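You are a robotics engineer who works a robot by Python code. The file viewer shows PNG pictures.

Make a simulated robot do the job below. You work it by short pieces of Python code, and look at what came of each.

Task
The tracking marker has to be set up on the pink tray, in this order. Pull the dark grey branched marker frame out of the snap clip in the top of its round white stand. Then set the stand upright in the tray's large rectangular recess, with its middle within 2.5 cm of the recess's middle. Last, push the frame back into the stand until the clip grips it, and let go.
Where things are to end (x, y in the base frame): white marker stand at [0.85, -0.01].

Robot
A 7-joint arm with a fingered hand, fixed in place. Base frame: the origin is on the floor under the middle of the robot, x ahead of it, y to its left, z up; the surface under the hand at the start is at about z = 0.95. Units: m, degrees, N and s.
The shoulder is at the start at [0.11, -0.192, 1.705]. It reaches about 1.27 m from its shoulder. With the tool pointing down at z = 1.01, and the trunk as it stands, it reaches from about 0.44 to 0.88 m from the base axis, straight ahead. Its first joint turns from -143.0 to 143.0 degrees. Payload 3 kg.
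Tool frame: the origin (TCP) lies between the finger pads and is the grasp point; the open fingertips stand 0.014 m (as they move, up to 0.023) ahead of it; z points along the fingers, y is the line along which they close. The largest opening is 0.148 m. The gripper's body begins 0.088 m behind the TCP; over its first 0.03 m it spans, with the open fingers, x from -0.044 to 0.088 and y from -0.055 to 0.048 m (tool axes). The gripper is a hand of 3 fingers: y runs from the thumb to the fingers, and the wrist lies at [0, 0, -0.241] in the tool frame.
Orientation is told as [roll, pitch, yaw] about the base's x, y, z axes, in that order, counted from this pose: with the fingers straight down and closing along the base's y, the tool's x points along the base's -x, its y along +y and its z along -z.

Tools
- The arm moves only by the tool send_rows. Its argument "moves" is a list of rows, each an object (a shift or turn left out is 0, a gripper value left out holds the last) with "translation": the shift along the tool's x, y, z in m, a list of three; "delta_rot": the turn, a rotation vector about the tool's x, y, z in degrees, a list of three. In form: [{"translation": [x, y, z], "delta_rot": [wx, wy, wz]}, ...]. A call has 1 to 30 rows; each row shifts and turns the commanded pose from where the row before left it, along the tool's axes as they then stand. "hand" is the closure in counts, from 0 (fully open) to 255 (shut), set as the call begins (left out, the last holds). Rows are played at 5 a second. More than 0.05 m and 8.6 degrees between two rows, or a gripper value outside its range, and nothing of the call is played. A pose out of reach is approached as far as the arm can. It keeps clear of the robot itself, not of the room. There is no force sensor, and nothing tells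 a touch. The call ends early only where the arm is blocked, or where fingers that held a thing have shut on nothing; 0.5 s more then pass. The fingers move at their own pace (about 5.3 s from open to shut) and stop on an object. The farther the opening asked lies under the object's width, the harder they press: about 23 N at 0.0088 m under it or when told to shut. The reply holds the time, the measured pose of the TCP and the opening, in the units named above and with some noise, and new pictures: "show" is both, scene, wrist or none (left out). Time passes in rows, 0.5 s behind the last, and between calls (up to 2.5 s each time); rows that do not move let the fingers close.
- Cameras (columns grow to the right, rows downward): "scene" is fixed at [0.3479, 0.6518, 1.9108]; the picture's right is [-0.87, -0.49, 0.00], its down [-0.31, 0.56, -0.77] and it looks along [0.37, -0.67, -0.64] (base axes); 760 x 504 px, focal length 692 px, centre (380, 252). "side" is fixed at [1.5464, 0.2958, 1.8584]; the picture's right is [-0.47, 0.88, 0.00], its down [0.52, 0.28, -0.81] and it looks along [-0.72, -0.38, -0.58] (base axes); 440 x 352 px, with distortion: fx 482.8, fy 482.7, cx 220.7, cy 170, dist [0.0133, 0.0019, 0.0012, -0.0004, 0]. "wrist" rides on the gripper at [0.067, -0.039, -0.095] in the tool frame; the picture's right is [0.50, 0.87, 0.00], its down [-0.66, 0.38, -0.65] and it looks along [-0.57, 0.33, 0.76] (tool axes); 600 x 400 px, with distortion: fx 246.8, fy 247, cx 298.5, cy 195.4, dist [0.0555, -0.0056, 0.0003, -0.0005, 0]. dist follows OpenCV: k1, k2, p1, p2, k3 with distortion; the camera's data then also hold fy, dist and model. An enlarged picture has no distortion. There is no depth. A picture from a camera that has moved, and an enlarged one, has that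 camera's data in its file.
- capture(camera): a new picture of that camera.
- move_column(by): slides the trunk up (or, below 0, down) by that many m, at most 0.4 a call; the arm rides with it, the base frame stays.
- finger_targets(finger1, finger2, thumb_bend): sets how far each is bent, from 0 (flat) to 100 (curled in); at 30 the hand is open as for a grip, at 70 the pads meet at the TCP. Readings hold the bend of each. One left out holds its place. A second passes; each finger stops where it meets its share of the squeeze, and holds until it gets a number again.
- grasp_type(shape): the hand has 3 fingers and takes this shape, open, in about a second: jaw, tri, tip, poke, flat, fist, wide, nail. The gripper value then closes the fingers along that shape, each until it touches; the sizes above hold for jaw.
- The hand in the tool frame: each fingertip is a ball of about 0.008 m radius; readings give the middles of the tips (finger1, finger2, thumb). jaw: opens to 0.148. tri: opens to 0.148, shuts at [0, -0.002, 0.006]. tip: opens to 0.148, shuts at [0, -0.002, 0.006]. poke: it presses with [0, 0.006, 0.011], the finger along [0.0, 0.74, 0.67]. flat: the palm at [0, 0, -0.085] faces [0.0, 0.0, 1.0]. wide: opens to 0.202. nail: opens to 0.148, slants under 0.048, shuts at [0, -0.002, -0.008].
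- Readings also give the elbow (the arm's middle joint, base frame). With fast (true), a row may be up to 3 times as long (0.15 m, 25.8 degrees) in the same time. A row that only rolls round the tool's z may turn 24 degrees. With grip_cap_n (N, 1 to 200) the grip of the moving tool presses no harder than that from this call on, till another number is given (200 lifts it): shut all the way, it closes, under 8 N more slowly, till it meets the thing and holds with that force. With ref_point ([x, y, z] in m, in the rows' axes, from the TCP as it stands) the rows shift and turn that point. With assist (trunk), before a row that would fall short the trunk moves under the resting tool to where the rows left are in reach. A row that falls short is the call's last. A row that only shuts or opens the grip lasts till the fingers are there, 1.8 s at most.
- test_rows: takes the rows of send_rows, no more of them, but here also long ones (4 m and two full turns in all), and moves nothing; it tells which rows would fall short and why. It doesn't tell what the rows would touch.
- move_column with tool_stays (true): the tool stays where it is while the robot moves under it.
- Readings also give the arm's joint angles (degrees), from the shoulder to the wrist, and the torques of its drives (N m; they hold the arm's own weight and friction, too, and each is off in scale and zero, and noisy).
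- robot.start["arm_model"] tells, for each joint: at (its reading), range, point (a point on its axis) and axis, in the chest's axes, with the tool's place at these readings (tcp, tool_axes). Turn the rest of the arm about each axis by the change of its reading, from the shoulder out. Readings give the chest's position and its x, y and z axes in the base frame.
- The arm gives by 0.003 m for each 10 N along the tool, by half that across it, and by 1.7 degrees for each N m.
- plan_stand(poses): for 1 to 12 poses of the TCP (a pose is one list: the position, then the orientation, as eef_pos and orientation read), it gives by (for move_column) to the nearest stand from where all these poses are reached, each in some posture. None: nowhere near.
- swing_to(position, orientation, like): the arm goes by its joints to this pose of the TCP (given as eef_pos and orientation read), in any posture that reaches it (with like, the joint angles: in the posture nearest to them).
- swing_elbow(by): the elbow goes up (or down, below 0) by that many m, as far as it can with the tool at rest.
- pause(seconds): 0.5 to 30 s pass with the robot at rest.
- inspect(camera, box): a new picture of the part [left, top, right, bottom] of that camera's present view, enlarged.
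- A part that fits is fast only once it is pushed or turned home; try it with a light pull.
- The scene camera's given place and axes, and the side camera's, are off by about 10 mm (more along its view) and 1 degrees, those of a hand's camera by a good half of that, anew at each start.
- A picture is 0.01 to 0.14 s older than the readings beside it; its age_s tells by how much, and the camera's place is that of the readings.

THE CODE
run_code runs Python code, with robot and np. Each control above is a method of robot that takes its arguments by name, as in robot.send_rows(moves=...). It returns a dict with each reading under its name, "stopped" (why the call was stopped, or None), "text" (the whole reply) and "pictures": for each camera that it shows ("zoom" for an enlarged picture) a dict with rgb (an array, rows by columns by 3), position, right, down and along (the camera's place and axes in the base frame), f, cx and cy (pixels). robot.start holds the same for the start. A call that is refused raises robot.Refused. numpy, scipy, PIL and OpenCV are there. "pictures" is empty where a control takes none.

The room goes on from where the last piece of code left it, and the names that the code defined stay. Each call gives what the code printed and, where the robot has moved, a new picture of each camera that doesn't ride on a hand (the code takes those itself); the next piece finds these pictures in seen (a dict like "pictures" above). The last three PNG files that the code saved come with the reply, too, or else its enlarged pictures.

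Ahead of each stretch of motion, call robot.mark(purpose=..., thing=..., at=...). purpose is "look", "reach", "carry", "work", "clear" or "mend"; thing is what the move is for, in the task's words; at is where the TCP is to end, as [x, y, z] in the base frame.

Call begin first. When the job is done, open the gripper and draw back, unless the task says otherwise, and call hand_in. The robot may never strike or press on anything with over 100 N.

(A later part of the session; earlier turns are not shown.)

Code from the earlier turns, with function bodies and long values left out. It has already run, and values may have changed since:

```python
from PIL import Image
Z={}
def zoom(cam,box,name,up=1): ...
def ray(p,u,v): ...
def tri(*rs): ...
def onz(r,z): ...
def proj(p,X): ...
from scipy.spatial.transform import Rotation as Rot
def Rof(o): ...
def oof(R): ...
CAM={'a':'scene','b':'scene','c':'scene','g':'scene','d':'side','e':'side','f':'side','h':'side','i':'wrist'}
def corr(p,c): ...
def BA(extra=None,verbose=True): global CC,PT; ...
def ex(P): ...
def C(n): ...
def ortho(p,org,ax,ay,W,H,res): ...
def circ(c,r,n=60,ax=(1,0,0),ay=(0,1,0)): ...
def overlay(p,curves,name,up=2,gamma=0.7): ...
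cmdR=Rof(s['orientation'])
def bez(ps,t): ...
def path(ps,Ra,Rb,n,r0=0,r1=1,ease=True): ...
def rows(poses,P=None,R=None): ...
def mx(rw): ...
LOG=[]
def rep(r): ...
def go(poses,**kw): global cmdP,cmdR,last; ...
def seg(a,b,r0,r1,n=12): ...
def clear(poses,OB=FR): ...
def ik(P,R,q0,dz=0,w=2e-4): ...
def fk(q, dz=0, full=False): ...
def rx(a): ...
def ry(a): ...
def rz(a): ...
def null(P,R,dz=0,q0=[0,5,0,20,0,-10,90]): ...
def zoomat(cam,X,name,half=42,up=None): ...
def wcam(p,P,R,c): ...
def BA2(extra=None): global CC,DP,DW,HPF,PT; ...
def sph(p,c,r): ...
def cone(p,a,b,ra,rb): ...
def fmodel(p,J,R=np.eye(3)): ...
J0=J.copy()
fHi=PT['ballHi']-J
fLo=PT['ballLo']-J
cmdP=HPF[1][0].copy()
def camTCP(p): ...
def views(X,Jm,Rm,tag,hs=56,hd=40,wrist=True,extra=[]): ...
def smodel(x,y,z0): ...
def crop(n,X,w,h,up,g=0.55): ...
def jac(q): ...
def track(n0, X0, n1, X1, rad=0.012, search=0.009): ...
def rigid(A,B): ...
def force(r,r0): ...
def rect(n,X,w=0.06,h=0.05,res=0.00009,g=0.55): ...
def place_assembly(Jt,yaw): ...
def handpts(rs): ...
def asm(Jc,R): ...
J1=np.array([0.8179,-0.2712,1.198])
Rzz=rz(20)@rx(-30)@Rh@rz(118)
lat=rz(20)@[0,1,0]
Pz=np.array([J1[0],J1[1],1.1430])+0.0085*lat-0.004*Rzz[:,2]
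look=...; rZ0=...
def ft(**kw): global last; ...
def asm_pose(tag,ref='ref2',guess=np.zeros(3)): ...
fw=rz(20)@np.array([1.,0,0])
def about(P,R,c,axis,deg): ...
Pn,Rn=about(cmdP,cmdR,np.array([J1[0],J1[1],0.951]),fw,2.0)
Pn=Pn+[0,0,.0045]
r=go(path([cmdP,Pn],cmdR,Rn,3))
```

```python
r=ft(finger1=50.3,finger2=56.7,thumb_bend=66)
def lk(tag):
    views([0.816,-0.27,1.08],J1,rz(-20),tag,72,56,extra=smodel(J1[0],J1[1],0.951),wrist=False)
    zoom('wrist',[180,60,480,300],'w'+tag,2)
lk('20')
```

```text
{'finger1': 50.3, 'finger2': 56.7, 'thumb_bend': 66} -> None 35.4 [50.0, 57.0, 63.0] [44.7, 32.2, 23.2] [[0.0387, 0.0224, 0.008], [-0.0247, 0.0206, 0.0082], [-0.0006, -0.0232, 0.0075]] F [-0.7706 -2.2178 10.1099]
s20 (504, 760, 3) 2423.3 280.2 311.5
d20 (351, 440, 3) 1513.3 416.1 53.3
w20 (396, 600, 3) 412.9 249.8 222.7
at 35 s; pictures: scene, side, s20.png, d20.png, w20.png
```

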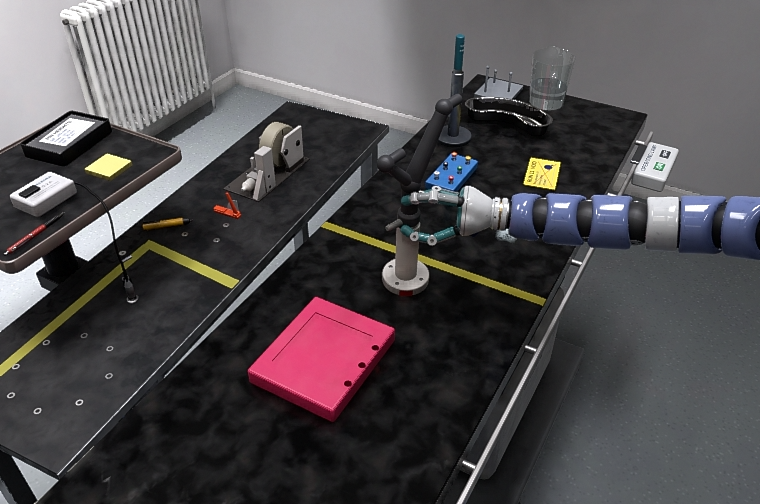

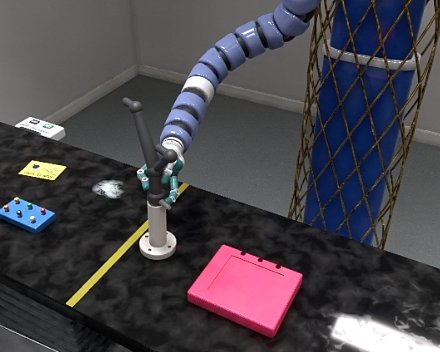

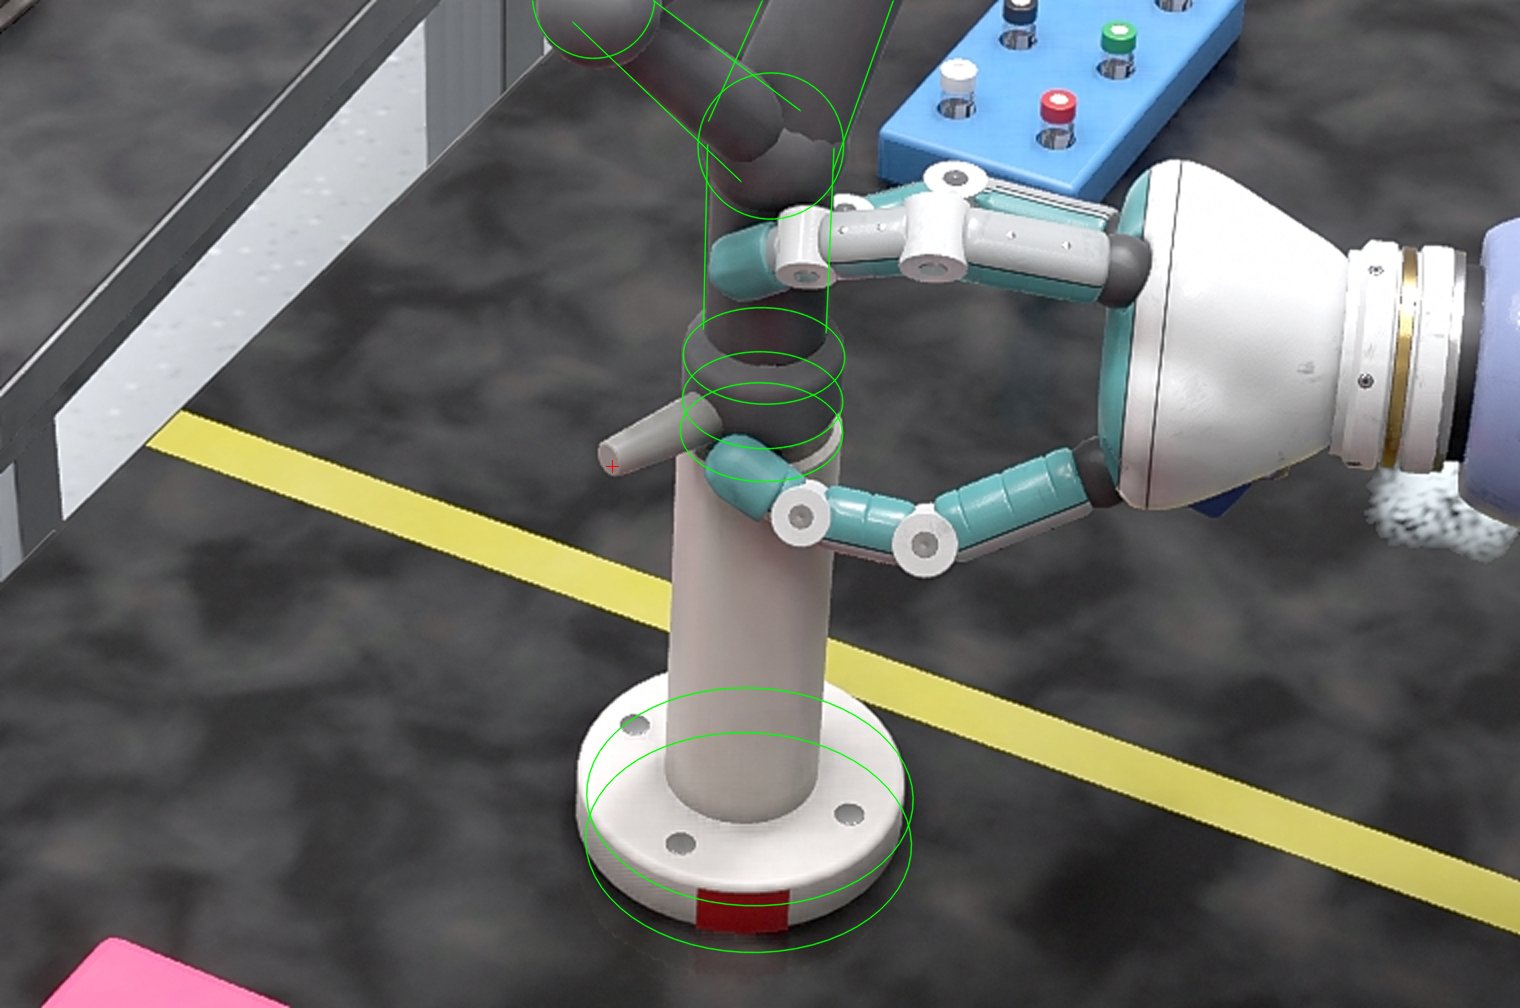

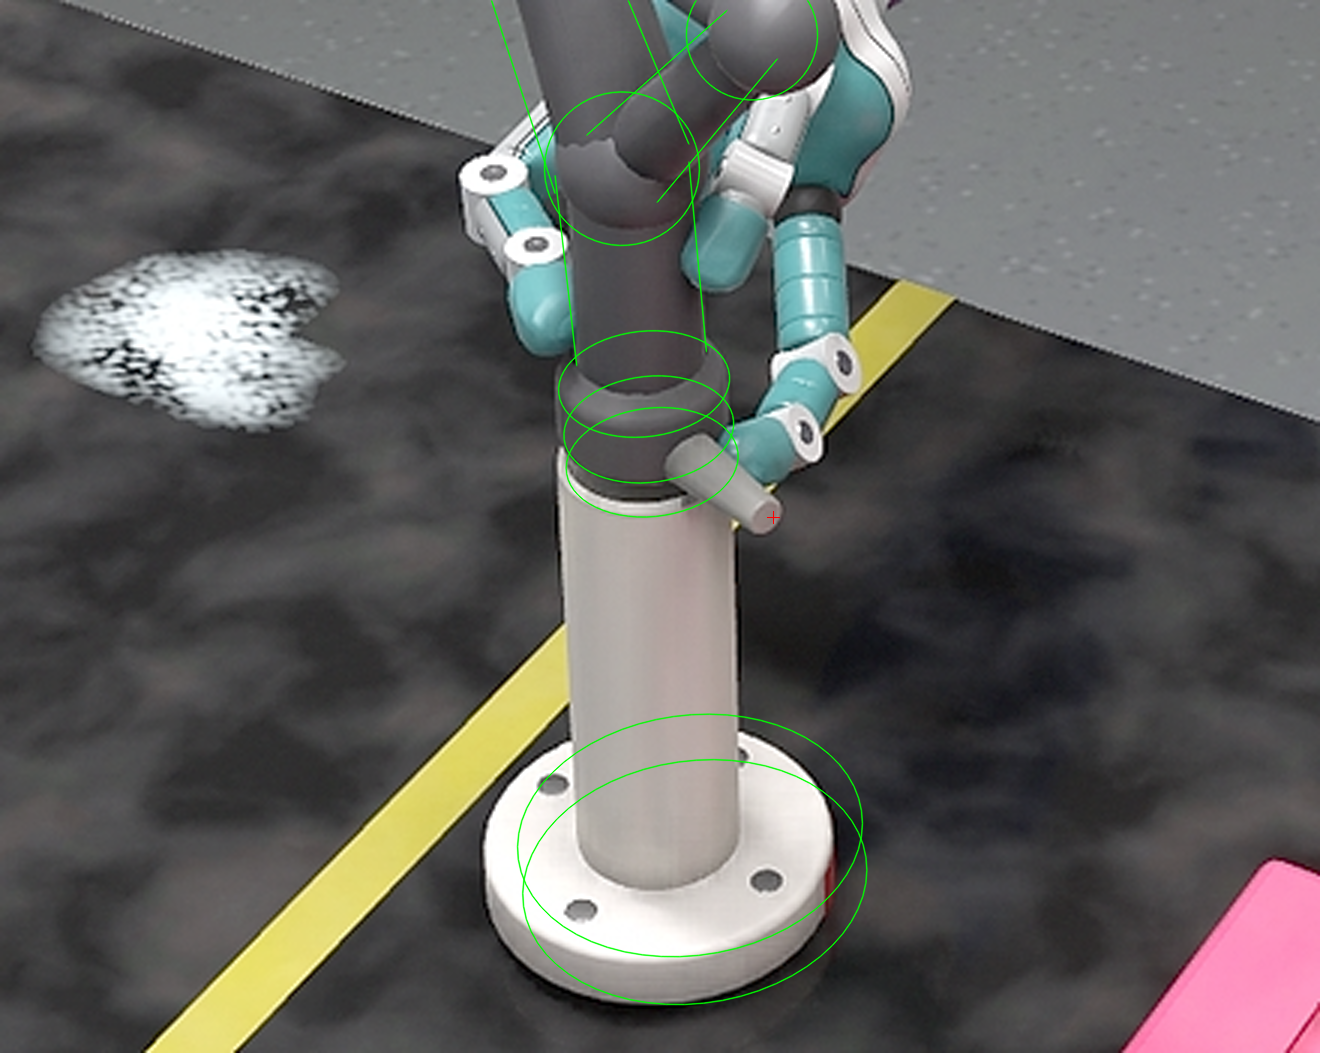

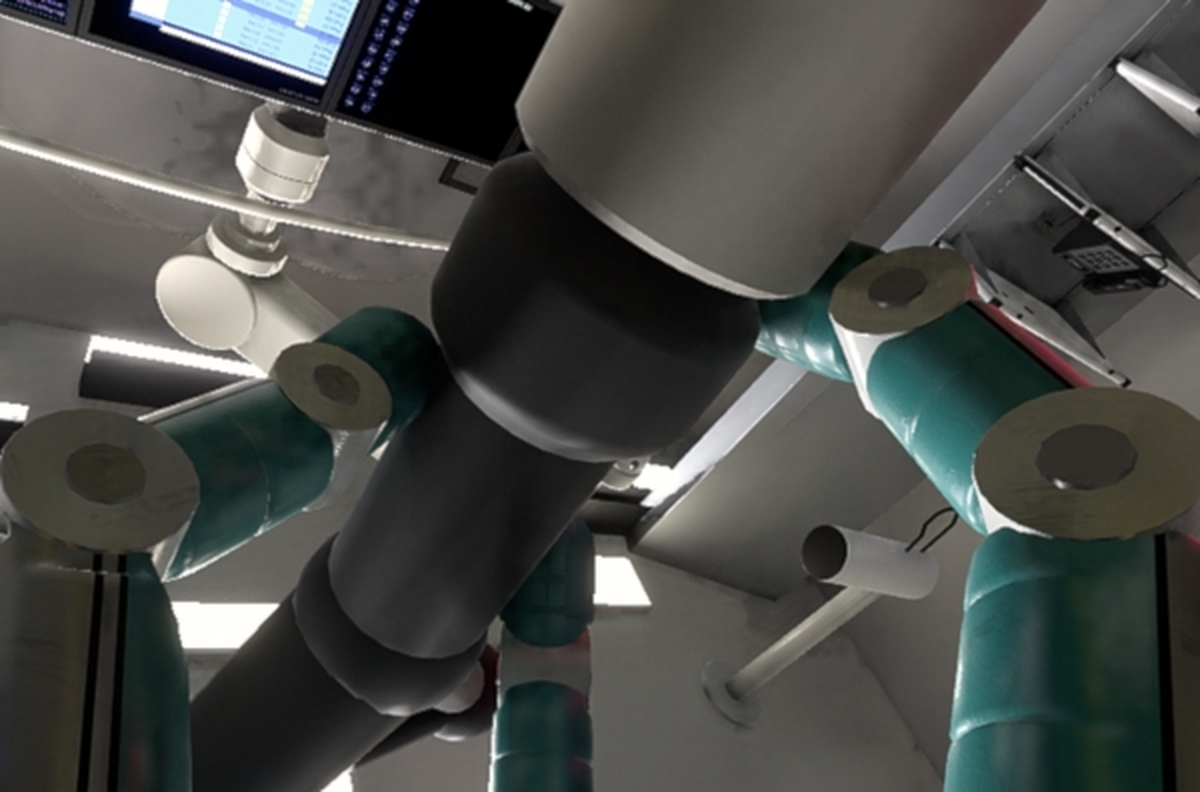

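```python
h1=PT['hole1']-J0;h2=PT['hole2']-J0
MP={'h1':(h1,'a','d',PT['hole1'],.0065),'h2':(h2,'a','d',PT['hole2'],.0065),'lo':(fLo,'b','e',PT['ballLo'],.0145),'hi':(fHi,'b','e',PT['ballHi'],.0145)}
import io,contextlib
def quiet(f,*a,**k):
    with contextlib.redirect_stdout(io.StringIO()): return f(*a,**k)
def zq(cam,X,name,half):
    base=C('S0') if cam=='scene' else C('D0')
    u_,v_=proj(base,X)[0];W,H=(760,504) if cam=='scene' else (440,352)
    hw=half*W/H;u_=np.clip(u_,hw,W-hw);v_=np.clip(v_,half,H-half);CAM[name]=cam
    Z[name]=robot.inspect(camera=cam,box=[int(u_-hw),int(v_-half),int(u_+hw),int(v_+half)])['pictures']['zoom']
def asm_pose(Jg,Rg_,keys=MP,search=.009):
    A=[];B=[]
    for k in keys:
        v,a0,b0,X0,rad=MP[k];X=Jg+Rg_@v
        zq('scene',X,'ts',42);zq('side',X,'td',29)
        Y,e=tri(track(a0,X0,'ts',X,rad,search),track(b0,X0,'td',X,rad,search));A.append(v);B.append(Y)
    R,t,e=rigid(A,B);return t,R,e*1000
def report_asm(Jg,Rg_):
    Jc,Rc,e=asm_pose(Jg,Rg_)
    ax=Rc[:,2];b=Jc-0.247*ax
    print('J',Jc,'axis deg (fw,lat)',np.degrees([ax@fw,ax@lat]),'base',b,'lowest',b[2]-.047*np.hypot(ax[0],ax[1]),'res',e)
    Ph=np.array(last['eef_pos'])+[.001,0,0];Rh_=Rof(last['orientation'])
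    for t in last['fingertips']:
        v=Ph+Rh_@np.array(t)-Jc;h=v@ax;w=v-h*ax;print('  tip z %.4f lat %.4f fw %.4f'%(1.198+h,w@lat,w@fw))
    return Jc,Rc
Jc,Rc=report_asm(J1+[-.002,.004,.002],Rot.from_rotvec(-fw*np.radians(2.7)-lat*np.radians(1)).as_matrix()@rz(-20))
print(last['text'])
look('21',[0.81,-0.27,1.135],42,29,tips=False)
a=np.hstack([Z[n]['rgb'][80:330,330:600] for n in ('w17','w18','w19','w20')]);Image.fromarray((255*(a/255)**.7).astype(np.uint8)).resize((1620,375)).save('cmp.png')
```

```text
J [ 0.8152 -0.2691  1.1998] axis deg (fw,lat) [-1.246   2.6744] base [ 0.8242 -0.2781  0.9531] lowest 0.9507131120358138 res [0.2509 0.4317 0.7977 0.2332]
  tip z 1.1109 lat 0.0262 fw 0.0023
  tip z 1.1741 lat 0.0211 fw 0.0041
  tip z 1.1478 lat -0.0213 fw 0.0029
clock: 35.4
eef_pos: [0.811, -0.2708, 1.1503]
orientation: [54.2, -89.7, -34.0]
finger_gap: 0.0451
shape: fingers
bend: [50.0, 57.0, 63.0]
fingertips: [[0.0387, 0.0224, 0.008], [-0.0247, 0.0206, 0.0082], [-0.0006, -0.0232, 0.0075]]
joint angles: [-18.3, -2.9, 33.5, 20.6, 29.8, 4.9, -52.3]
joint torques: [0.84, 15.06, 13.22, 3.5, 0.17, 4.2, -0.15]
elbow: [0.2922, -0.4222, 1.1968]
trunk travel left (down, up): [-0.823, 0.067]
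chest position: [0.0011, -0.0026, 1.6214]
chest axes: [[1.0, 0.0, -0.0011], [0.0, 1.0, 0.0019], [0.0011, -0.0019, 1.0]]
s21 (504, 760, 3) 4154.2 188.0 486.0
d21 (351, 440, 3) 2916.2 598.2 54.6
at 35 s; pictures: s21.png, d21.png, cmp.png
```

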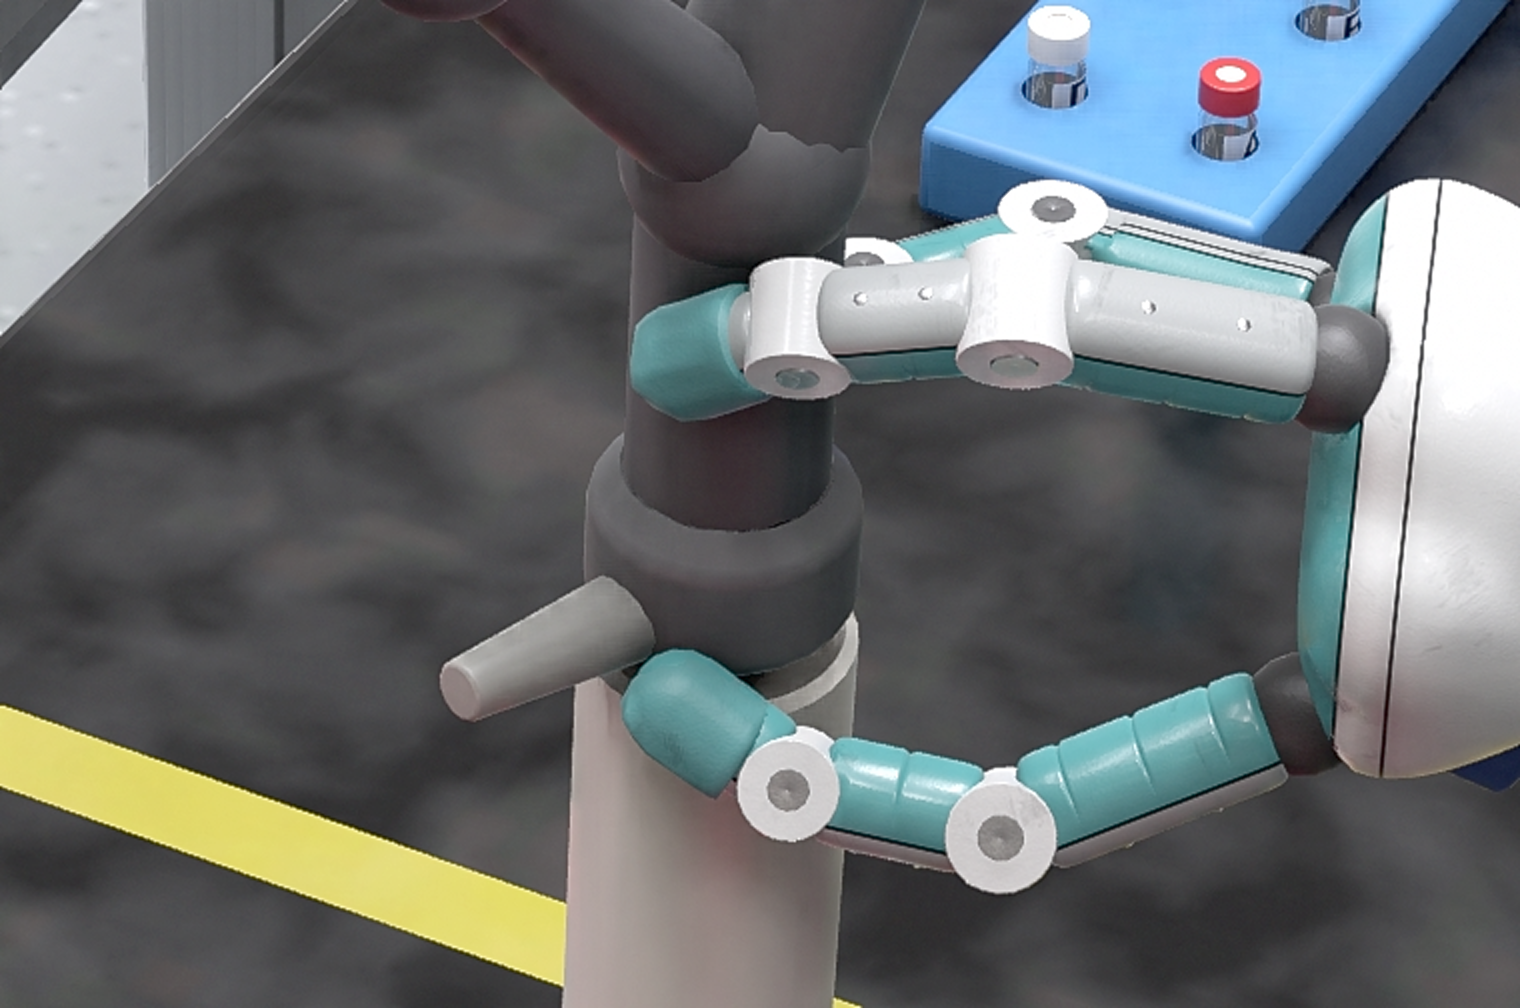

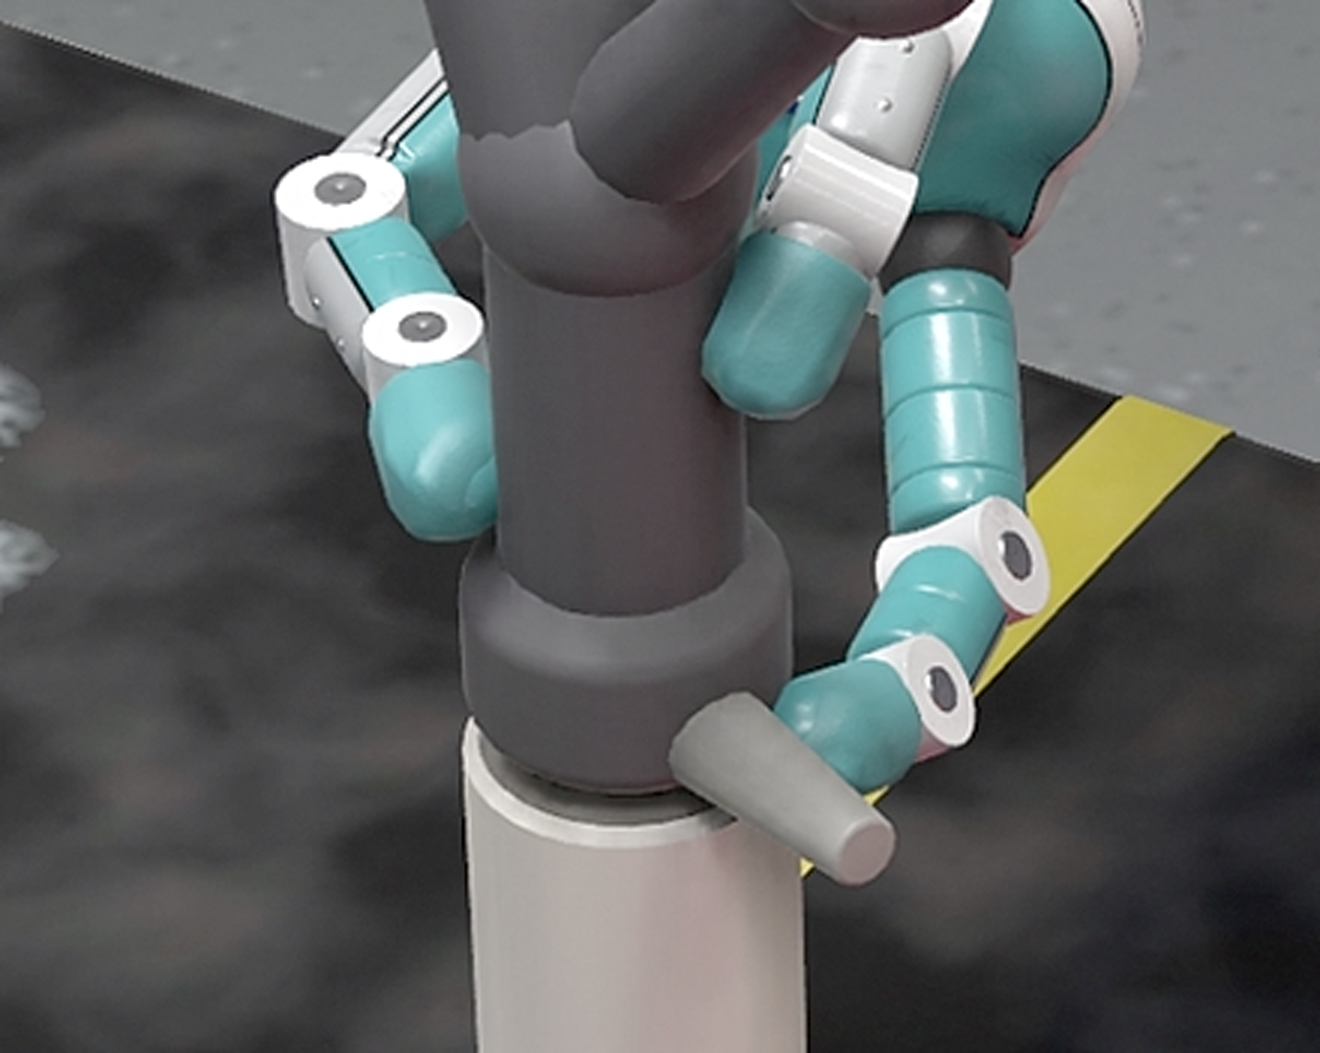

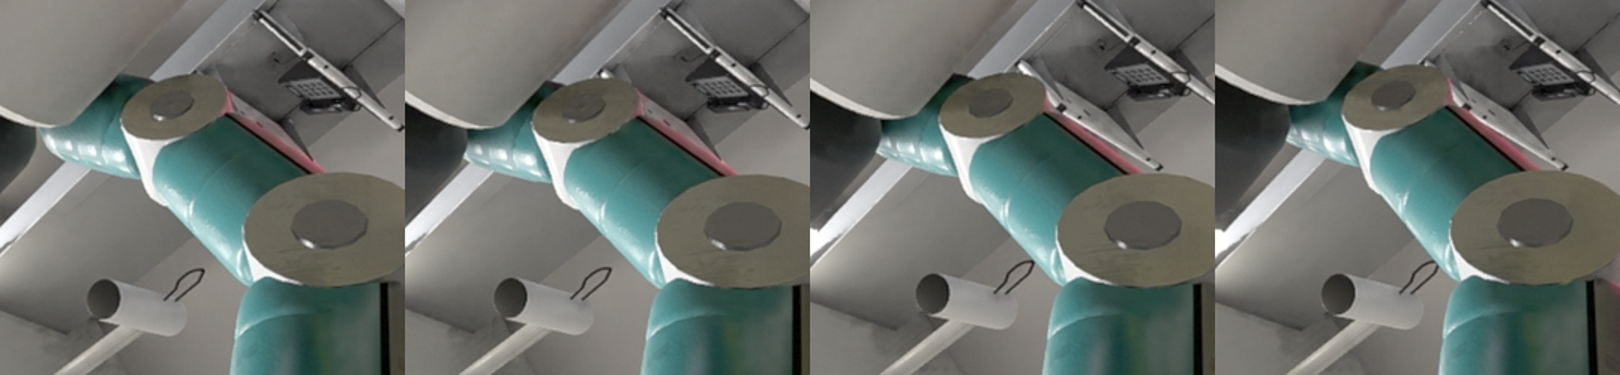

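```python
r=ft(finger1=47.5)
Jc,Rc=report_asm(Jc,Rc)
look('22',[0.81,-0.27,1.135],42,29,tips=False)
zoom('wrist',[180,60,480,300],'w22',2)
```

```text
{'finger1': 47.5} -> None 36.3 [44.0, 55.0, 67.0] [54.6, 36.1, 16.6] [[0.0469, 0.028, 0.0095], [-0.024, 0.027, 0.0063], [0.0, -0.0166, 0.0078]] F [-1.4649 -0.7952 -2.6272]
J [ 0.8125 -0.2637  1.2002] axis deg (fw,lat) [-1.7492  3.5942] base [ 0.8249 -0.2757  0.9538] lowest 0.9504876473631884 res [0.4923 0.3642 1.305  0.5146]
  tip z 1.1012 lat 0.0273 fw 0.0039
  tip z 1.1720 lat 0.0217 fw 0.0029
  tip z 1.1452 lat -0.0201 fw 0.0036
s22 (504, 760, 3) 4154.2 188.0 486.0
d22 (351, 440, 3) 2916.2 598.2 54.6
w22 (396, 600, 3) 412.9 249.8 222.7
at 36 s; pictures: scene, side, s22.png, d22.png, w22.png
```

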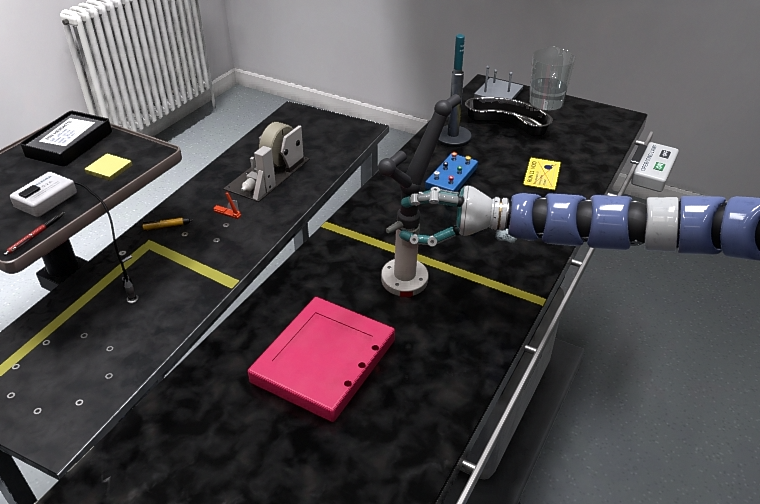

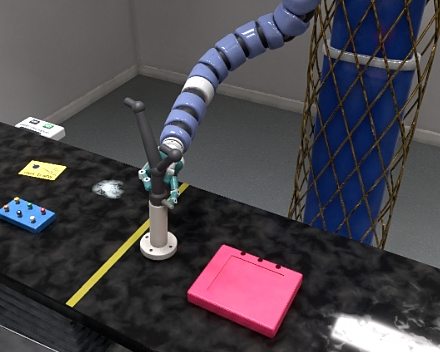

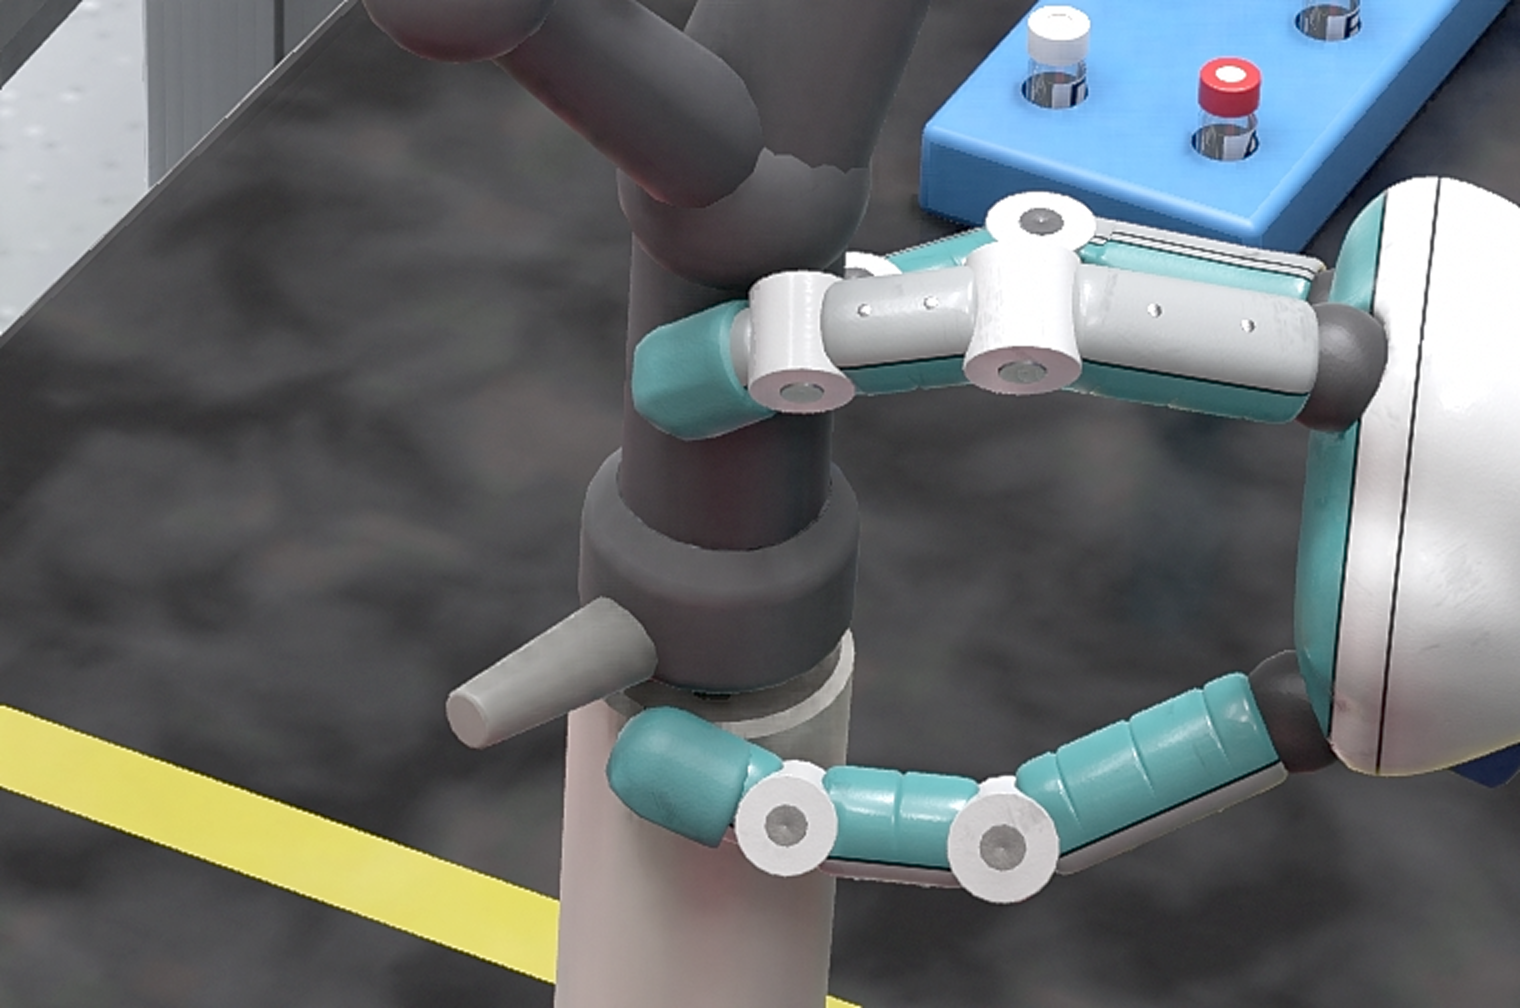

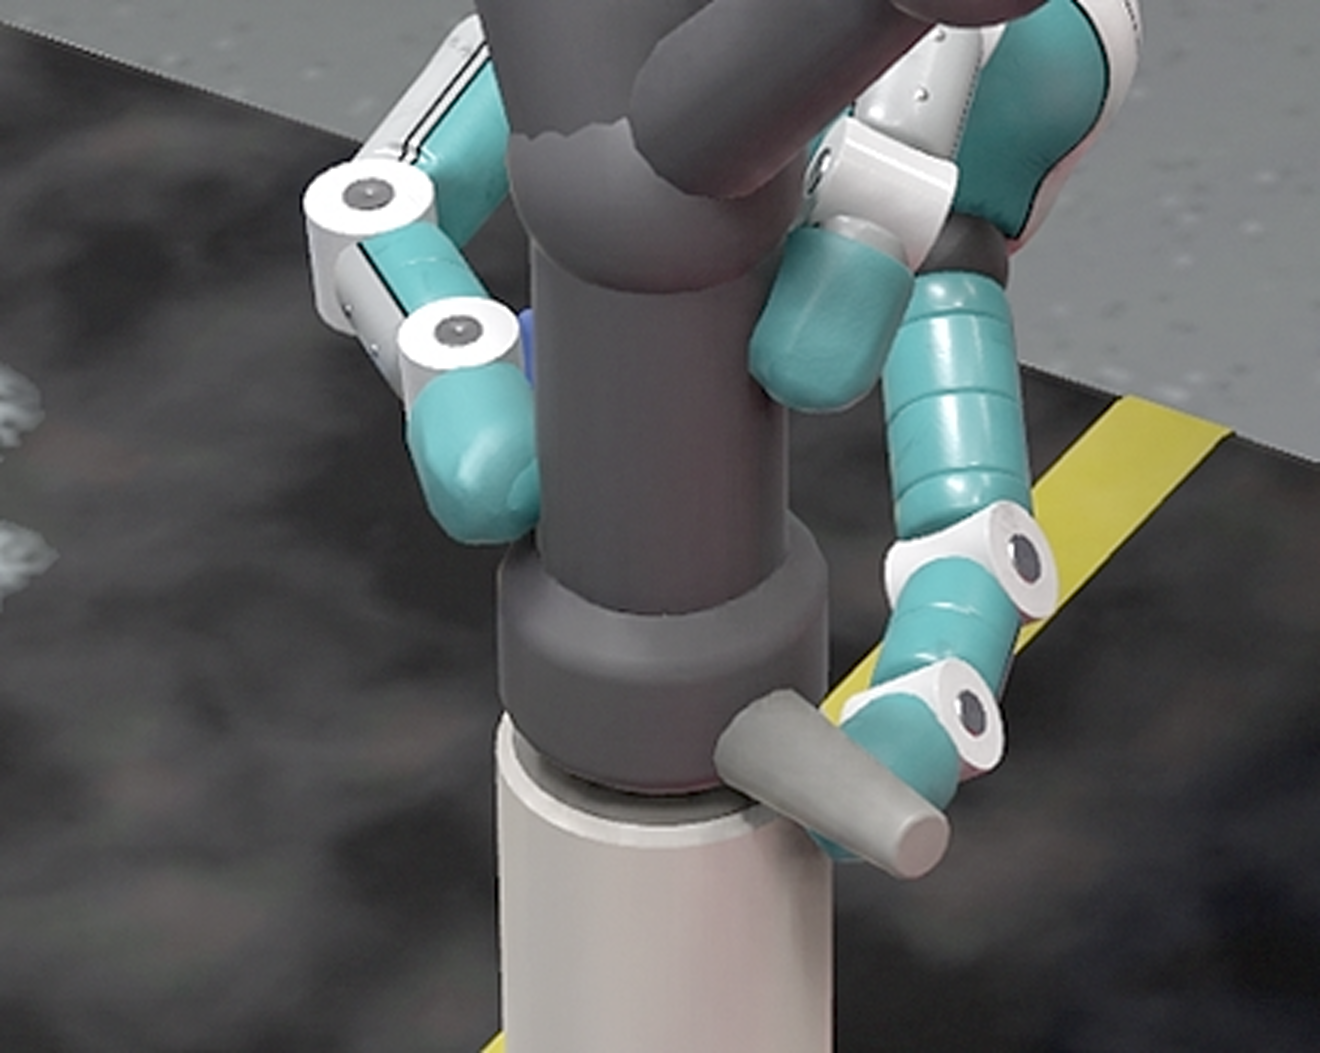

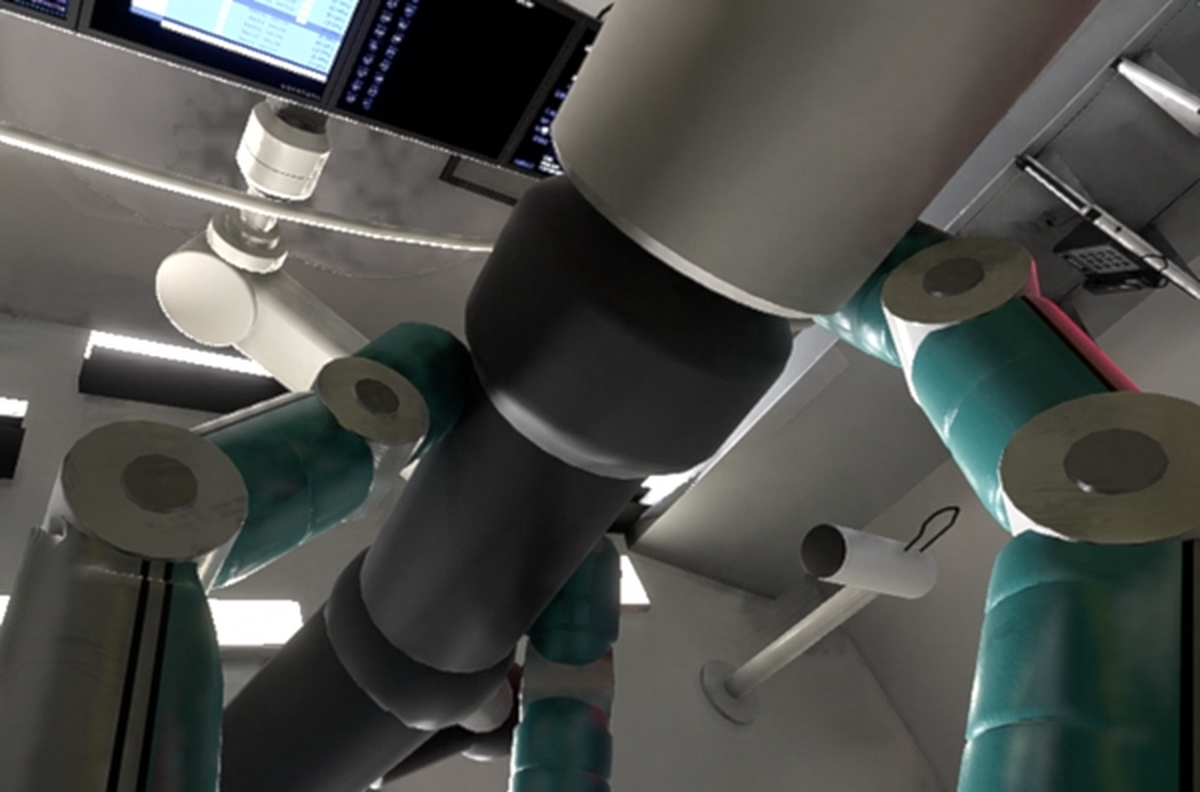

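```python
Pn,Rn=about(cmdP+[0,0,.005],cmdR,cmdP+[0,0,.005],fw,2.5)
r=go([(cmdP+[0,0,.004],cmdR),(Pn,Rn)]);print('F',force(r,rZ0))
Jc,Rc=report_asm(Jc+[0,-.001,.002],Rot.from_rotvec(fw*np.radians(1.5)).as_matrix()@Rc)
lk('23')
```

```text
stopped None
clock 37.3
eef_pos [0.811, -0.2715, 1.1533]
orientation [90.5, -87.4, -70.3]
finger_gap 0.0506
bend [44.0, 56.0, 67.0]
fingertips [[0.049, 0.0269, 0.0085], [-0.0231, 0.0282, 0.0073], [0.0001, -0.0165, 0.0069]]
joint angles [-18.0, -2.9, 33.7, 20.8, 30.8, 4.8, -50.8]
joint torques [-0.67, 18.33, 13.06, 6.37, 0.43, 5.62, -0.05]
err mm [-2.5491 -0.5588 -1.1786] deg [0.1016 0.013  0.1995]
F [-0.7976  0.4903 14.1927]
J [ 0.8127 -0.2639  1.2034] axis deg (fw,lat) [-1.4294  2.3696] base [ 0.822  -0.2714  0.9567] lowest 0.954394222537193 res [0.257  0.3369 0.6851 0.1934]
  tip z 1.1011 lat 0.0262 fw 0.0028
  tip z 1.1731 lat 0.0213 fw 0.0034
  tip z 1.1461 lat -0.0212 fw 0.0024
s23 (504, 760, 3) 2423.3 280.2 311.5
d23 (351, 440, 3) 1513.3 416.1 53.3
w23 (396, 600, 3) 412.9 249.8 222.7
at 37 s; pictures: scene, side, s23.png, d23.png, w23.png
```

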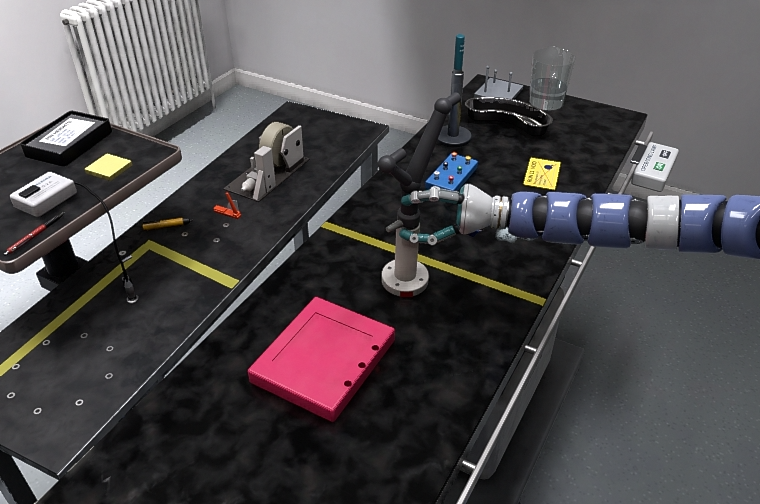

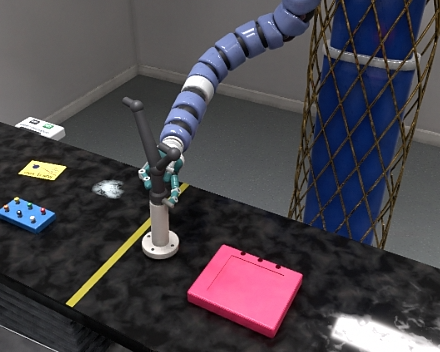

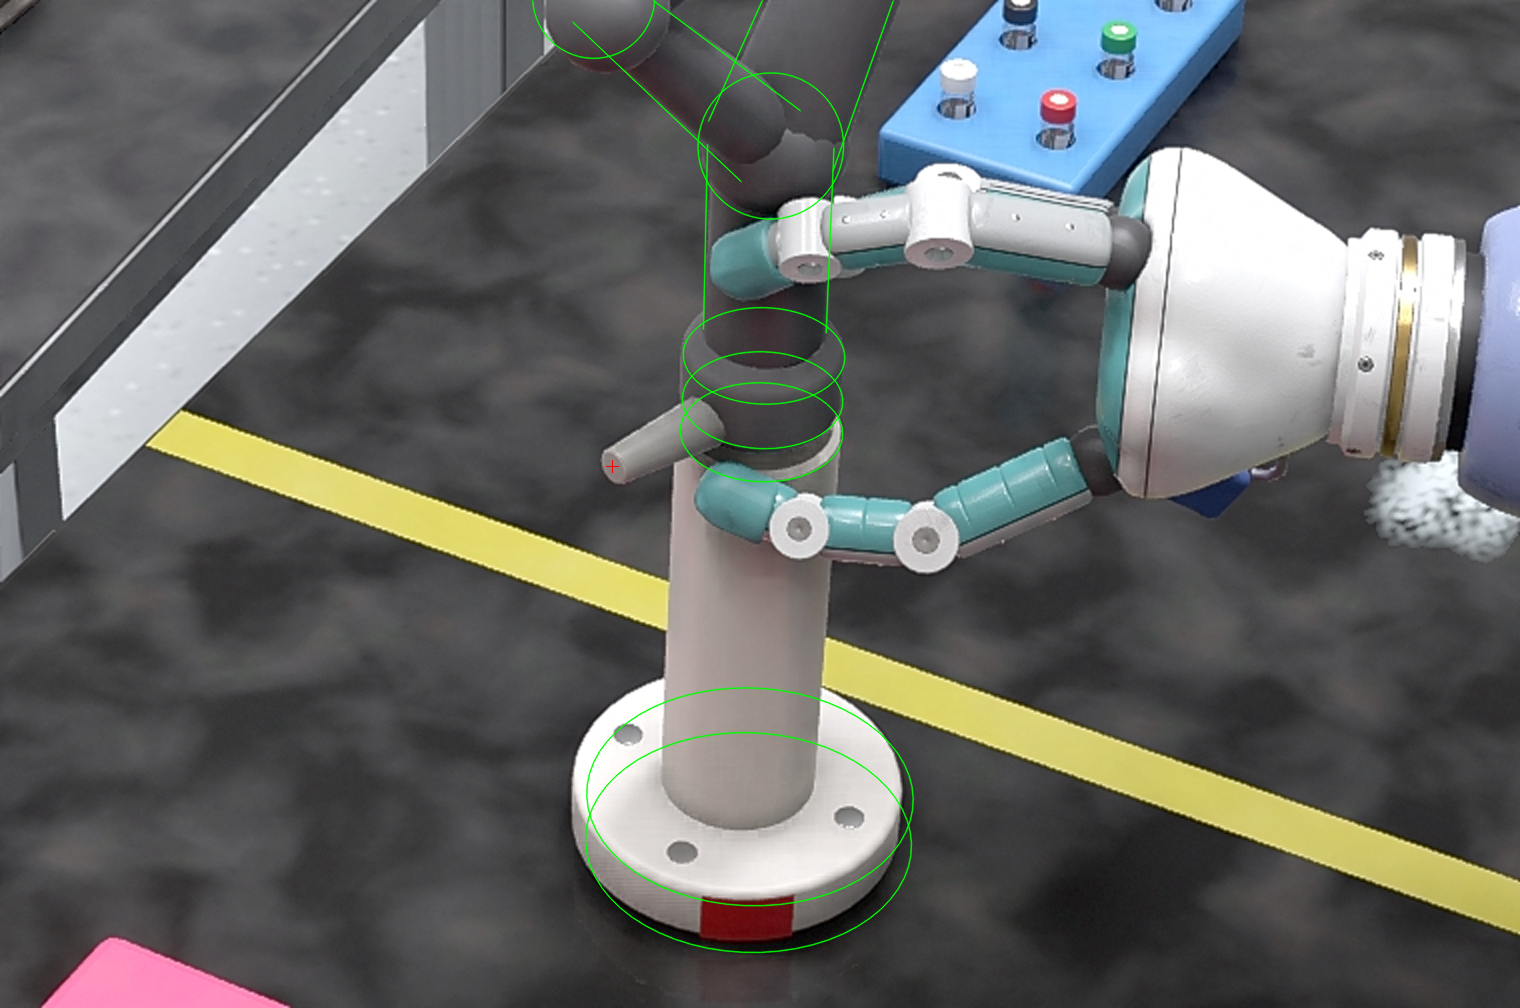

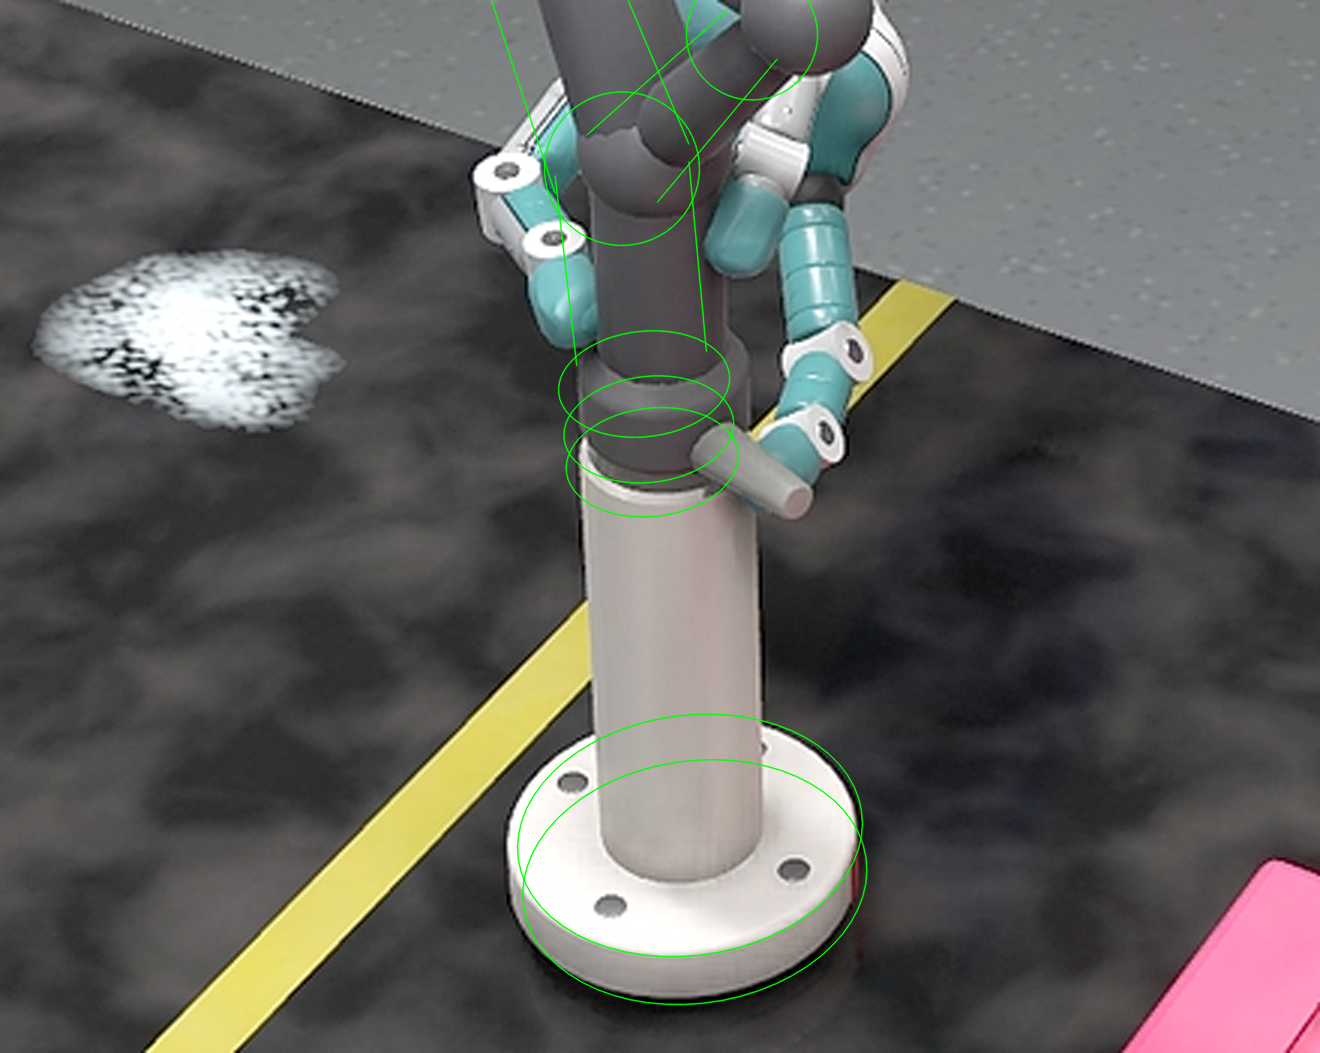

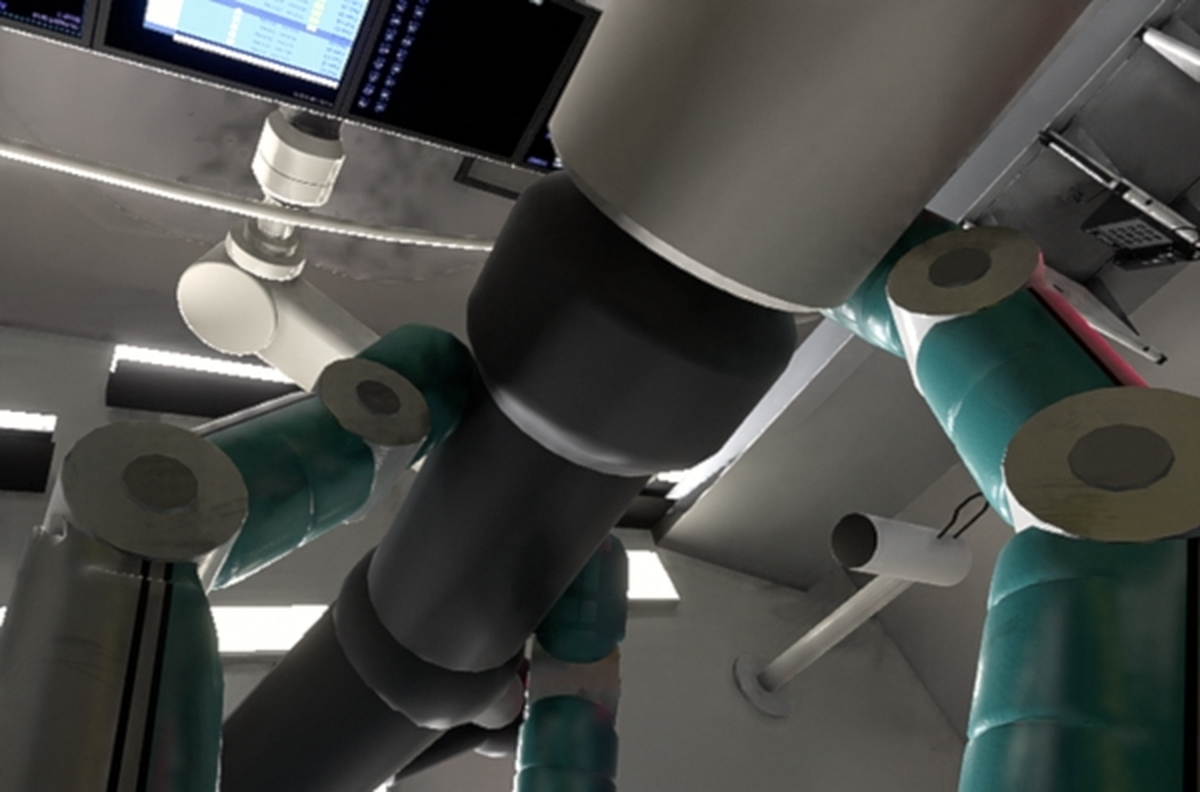

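```python
r=ft(finger1=42)
Jc,Rc=report_asm(Jc,Rc)
lk('24')
```

```text
{'finger1': 42} -> None 38.8 [42.0, 56.0, 66.0] [58.7, 34.7, 19.3] [[0.0503, 0.0303, 0.0093], [-0.0251, 0.024, 0.0072], [-0.0003, -0.0193, 0.0077]] F [-0.5433 -0.3689 14.2855]
J [ 0.8123 -0.2681  1.2057] axis deg (fw,lat) [-1.2288 -1.1377] base [ 0.8156 -0.2616  0.9588] lowest 0.9574063645768359 res [3.7434 1.5585 1.4841 2.9   ]
  tip z 1.0961 lat 0.0271 fw 0.0060
  tip z 1.1714 lat 0.0189 fw 0.0054
  tip z 1.1455 lat -0.0238 fw 0.0054
s24 (504, 760, 3) 2423.3 280.2 311.5
d24 (351, 440, 3) 1513.3 416.1 53.3
w24 (396, 600, 3) 412.9 249.8 222.7
at 39 s; pictures: scene, side, s24.png, d24.png, w24.png
```

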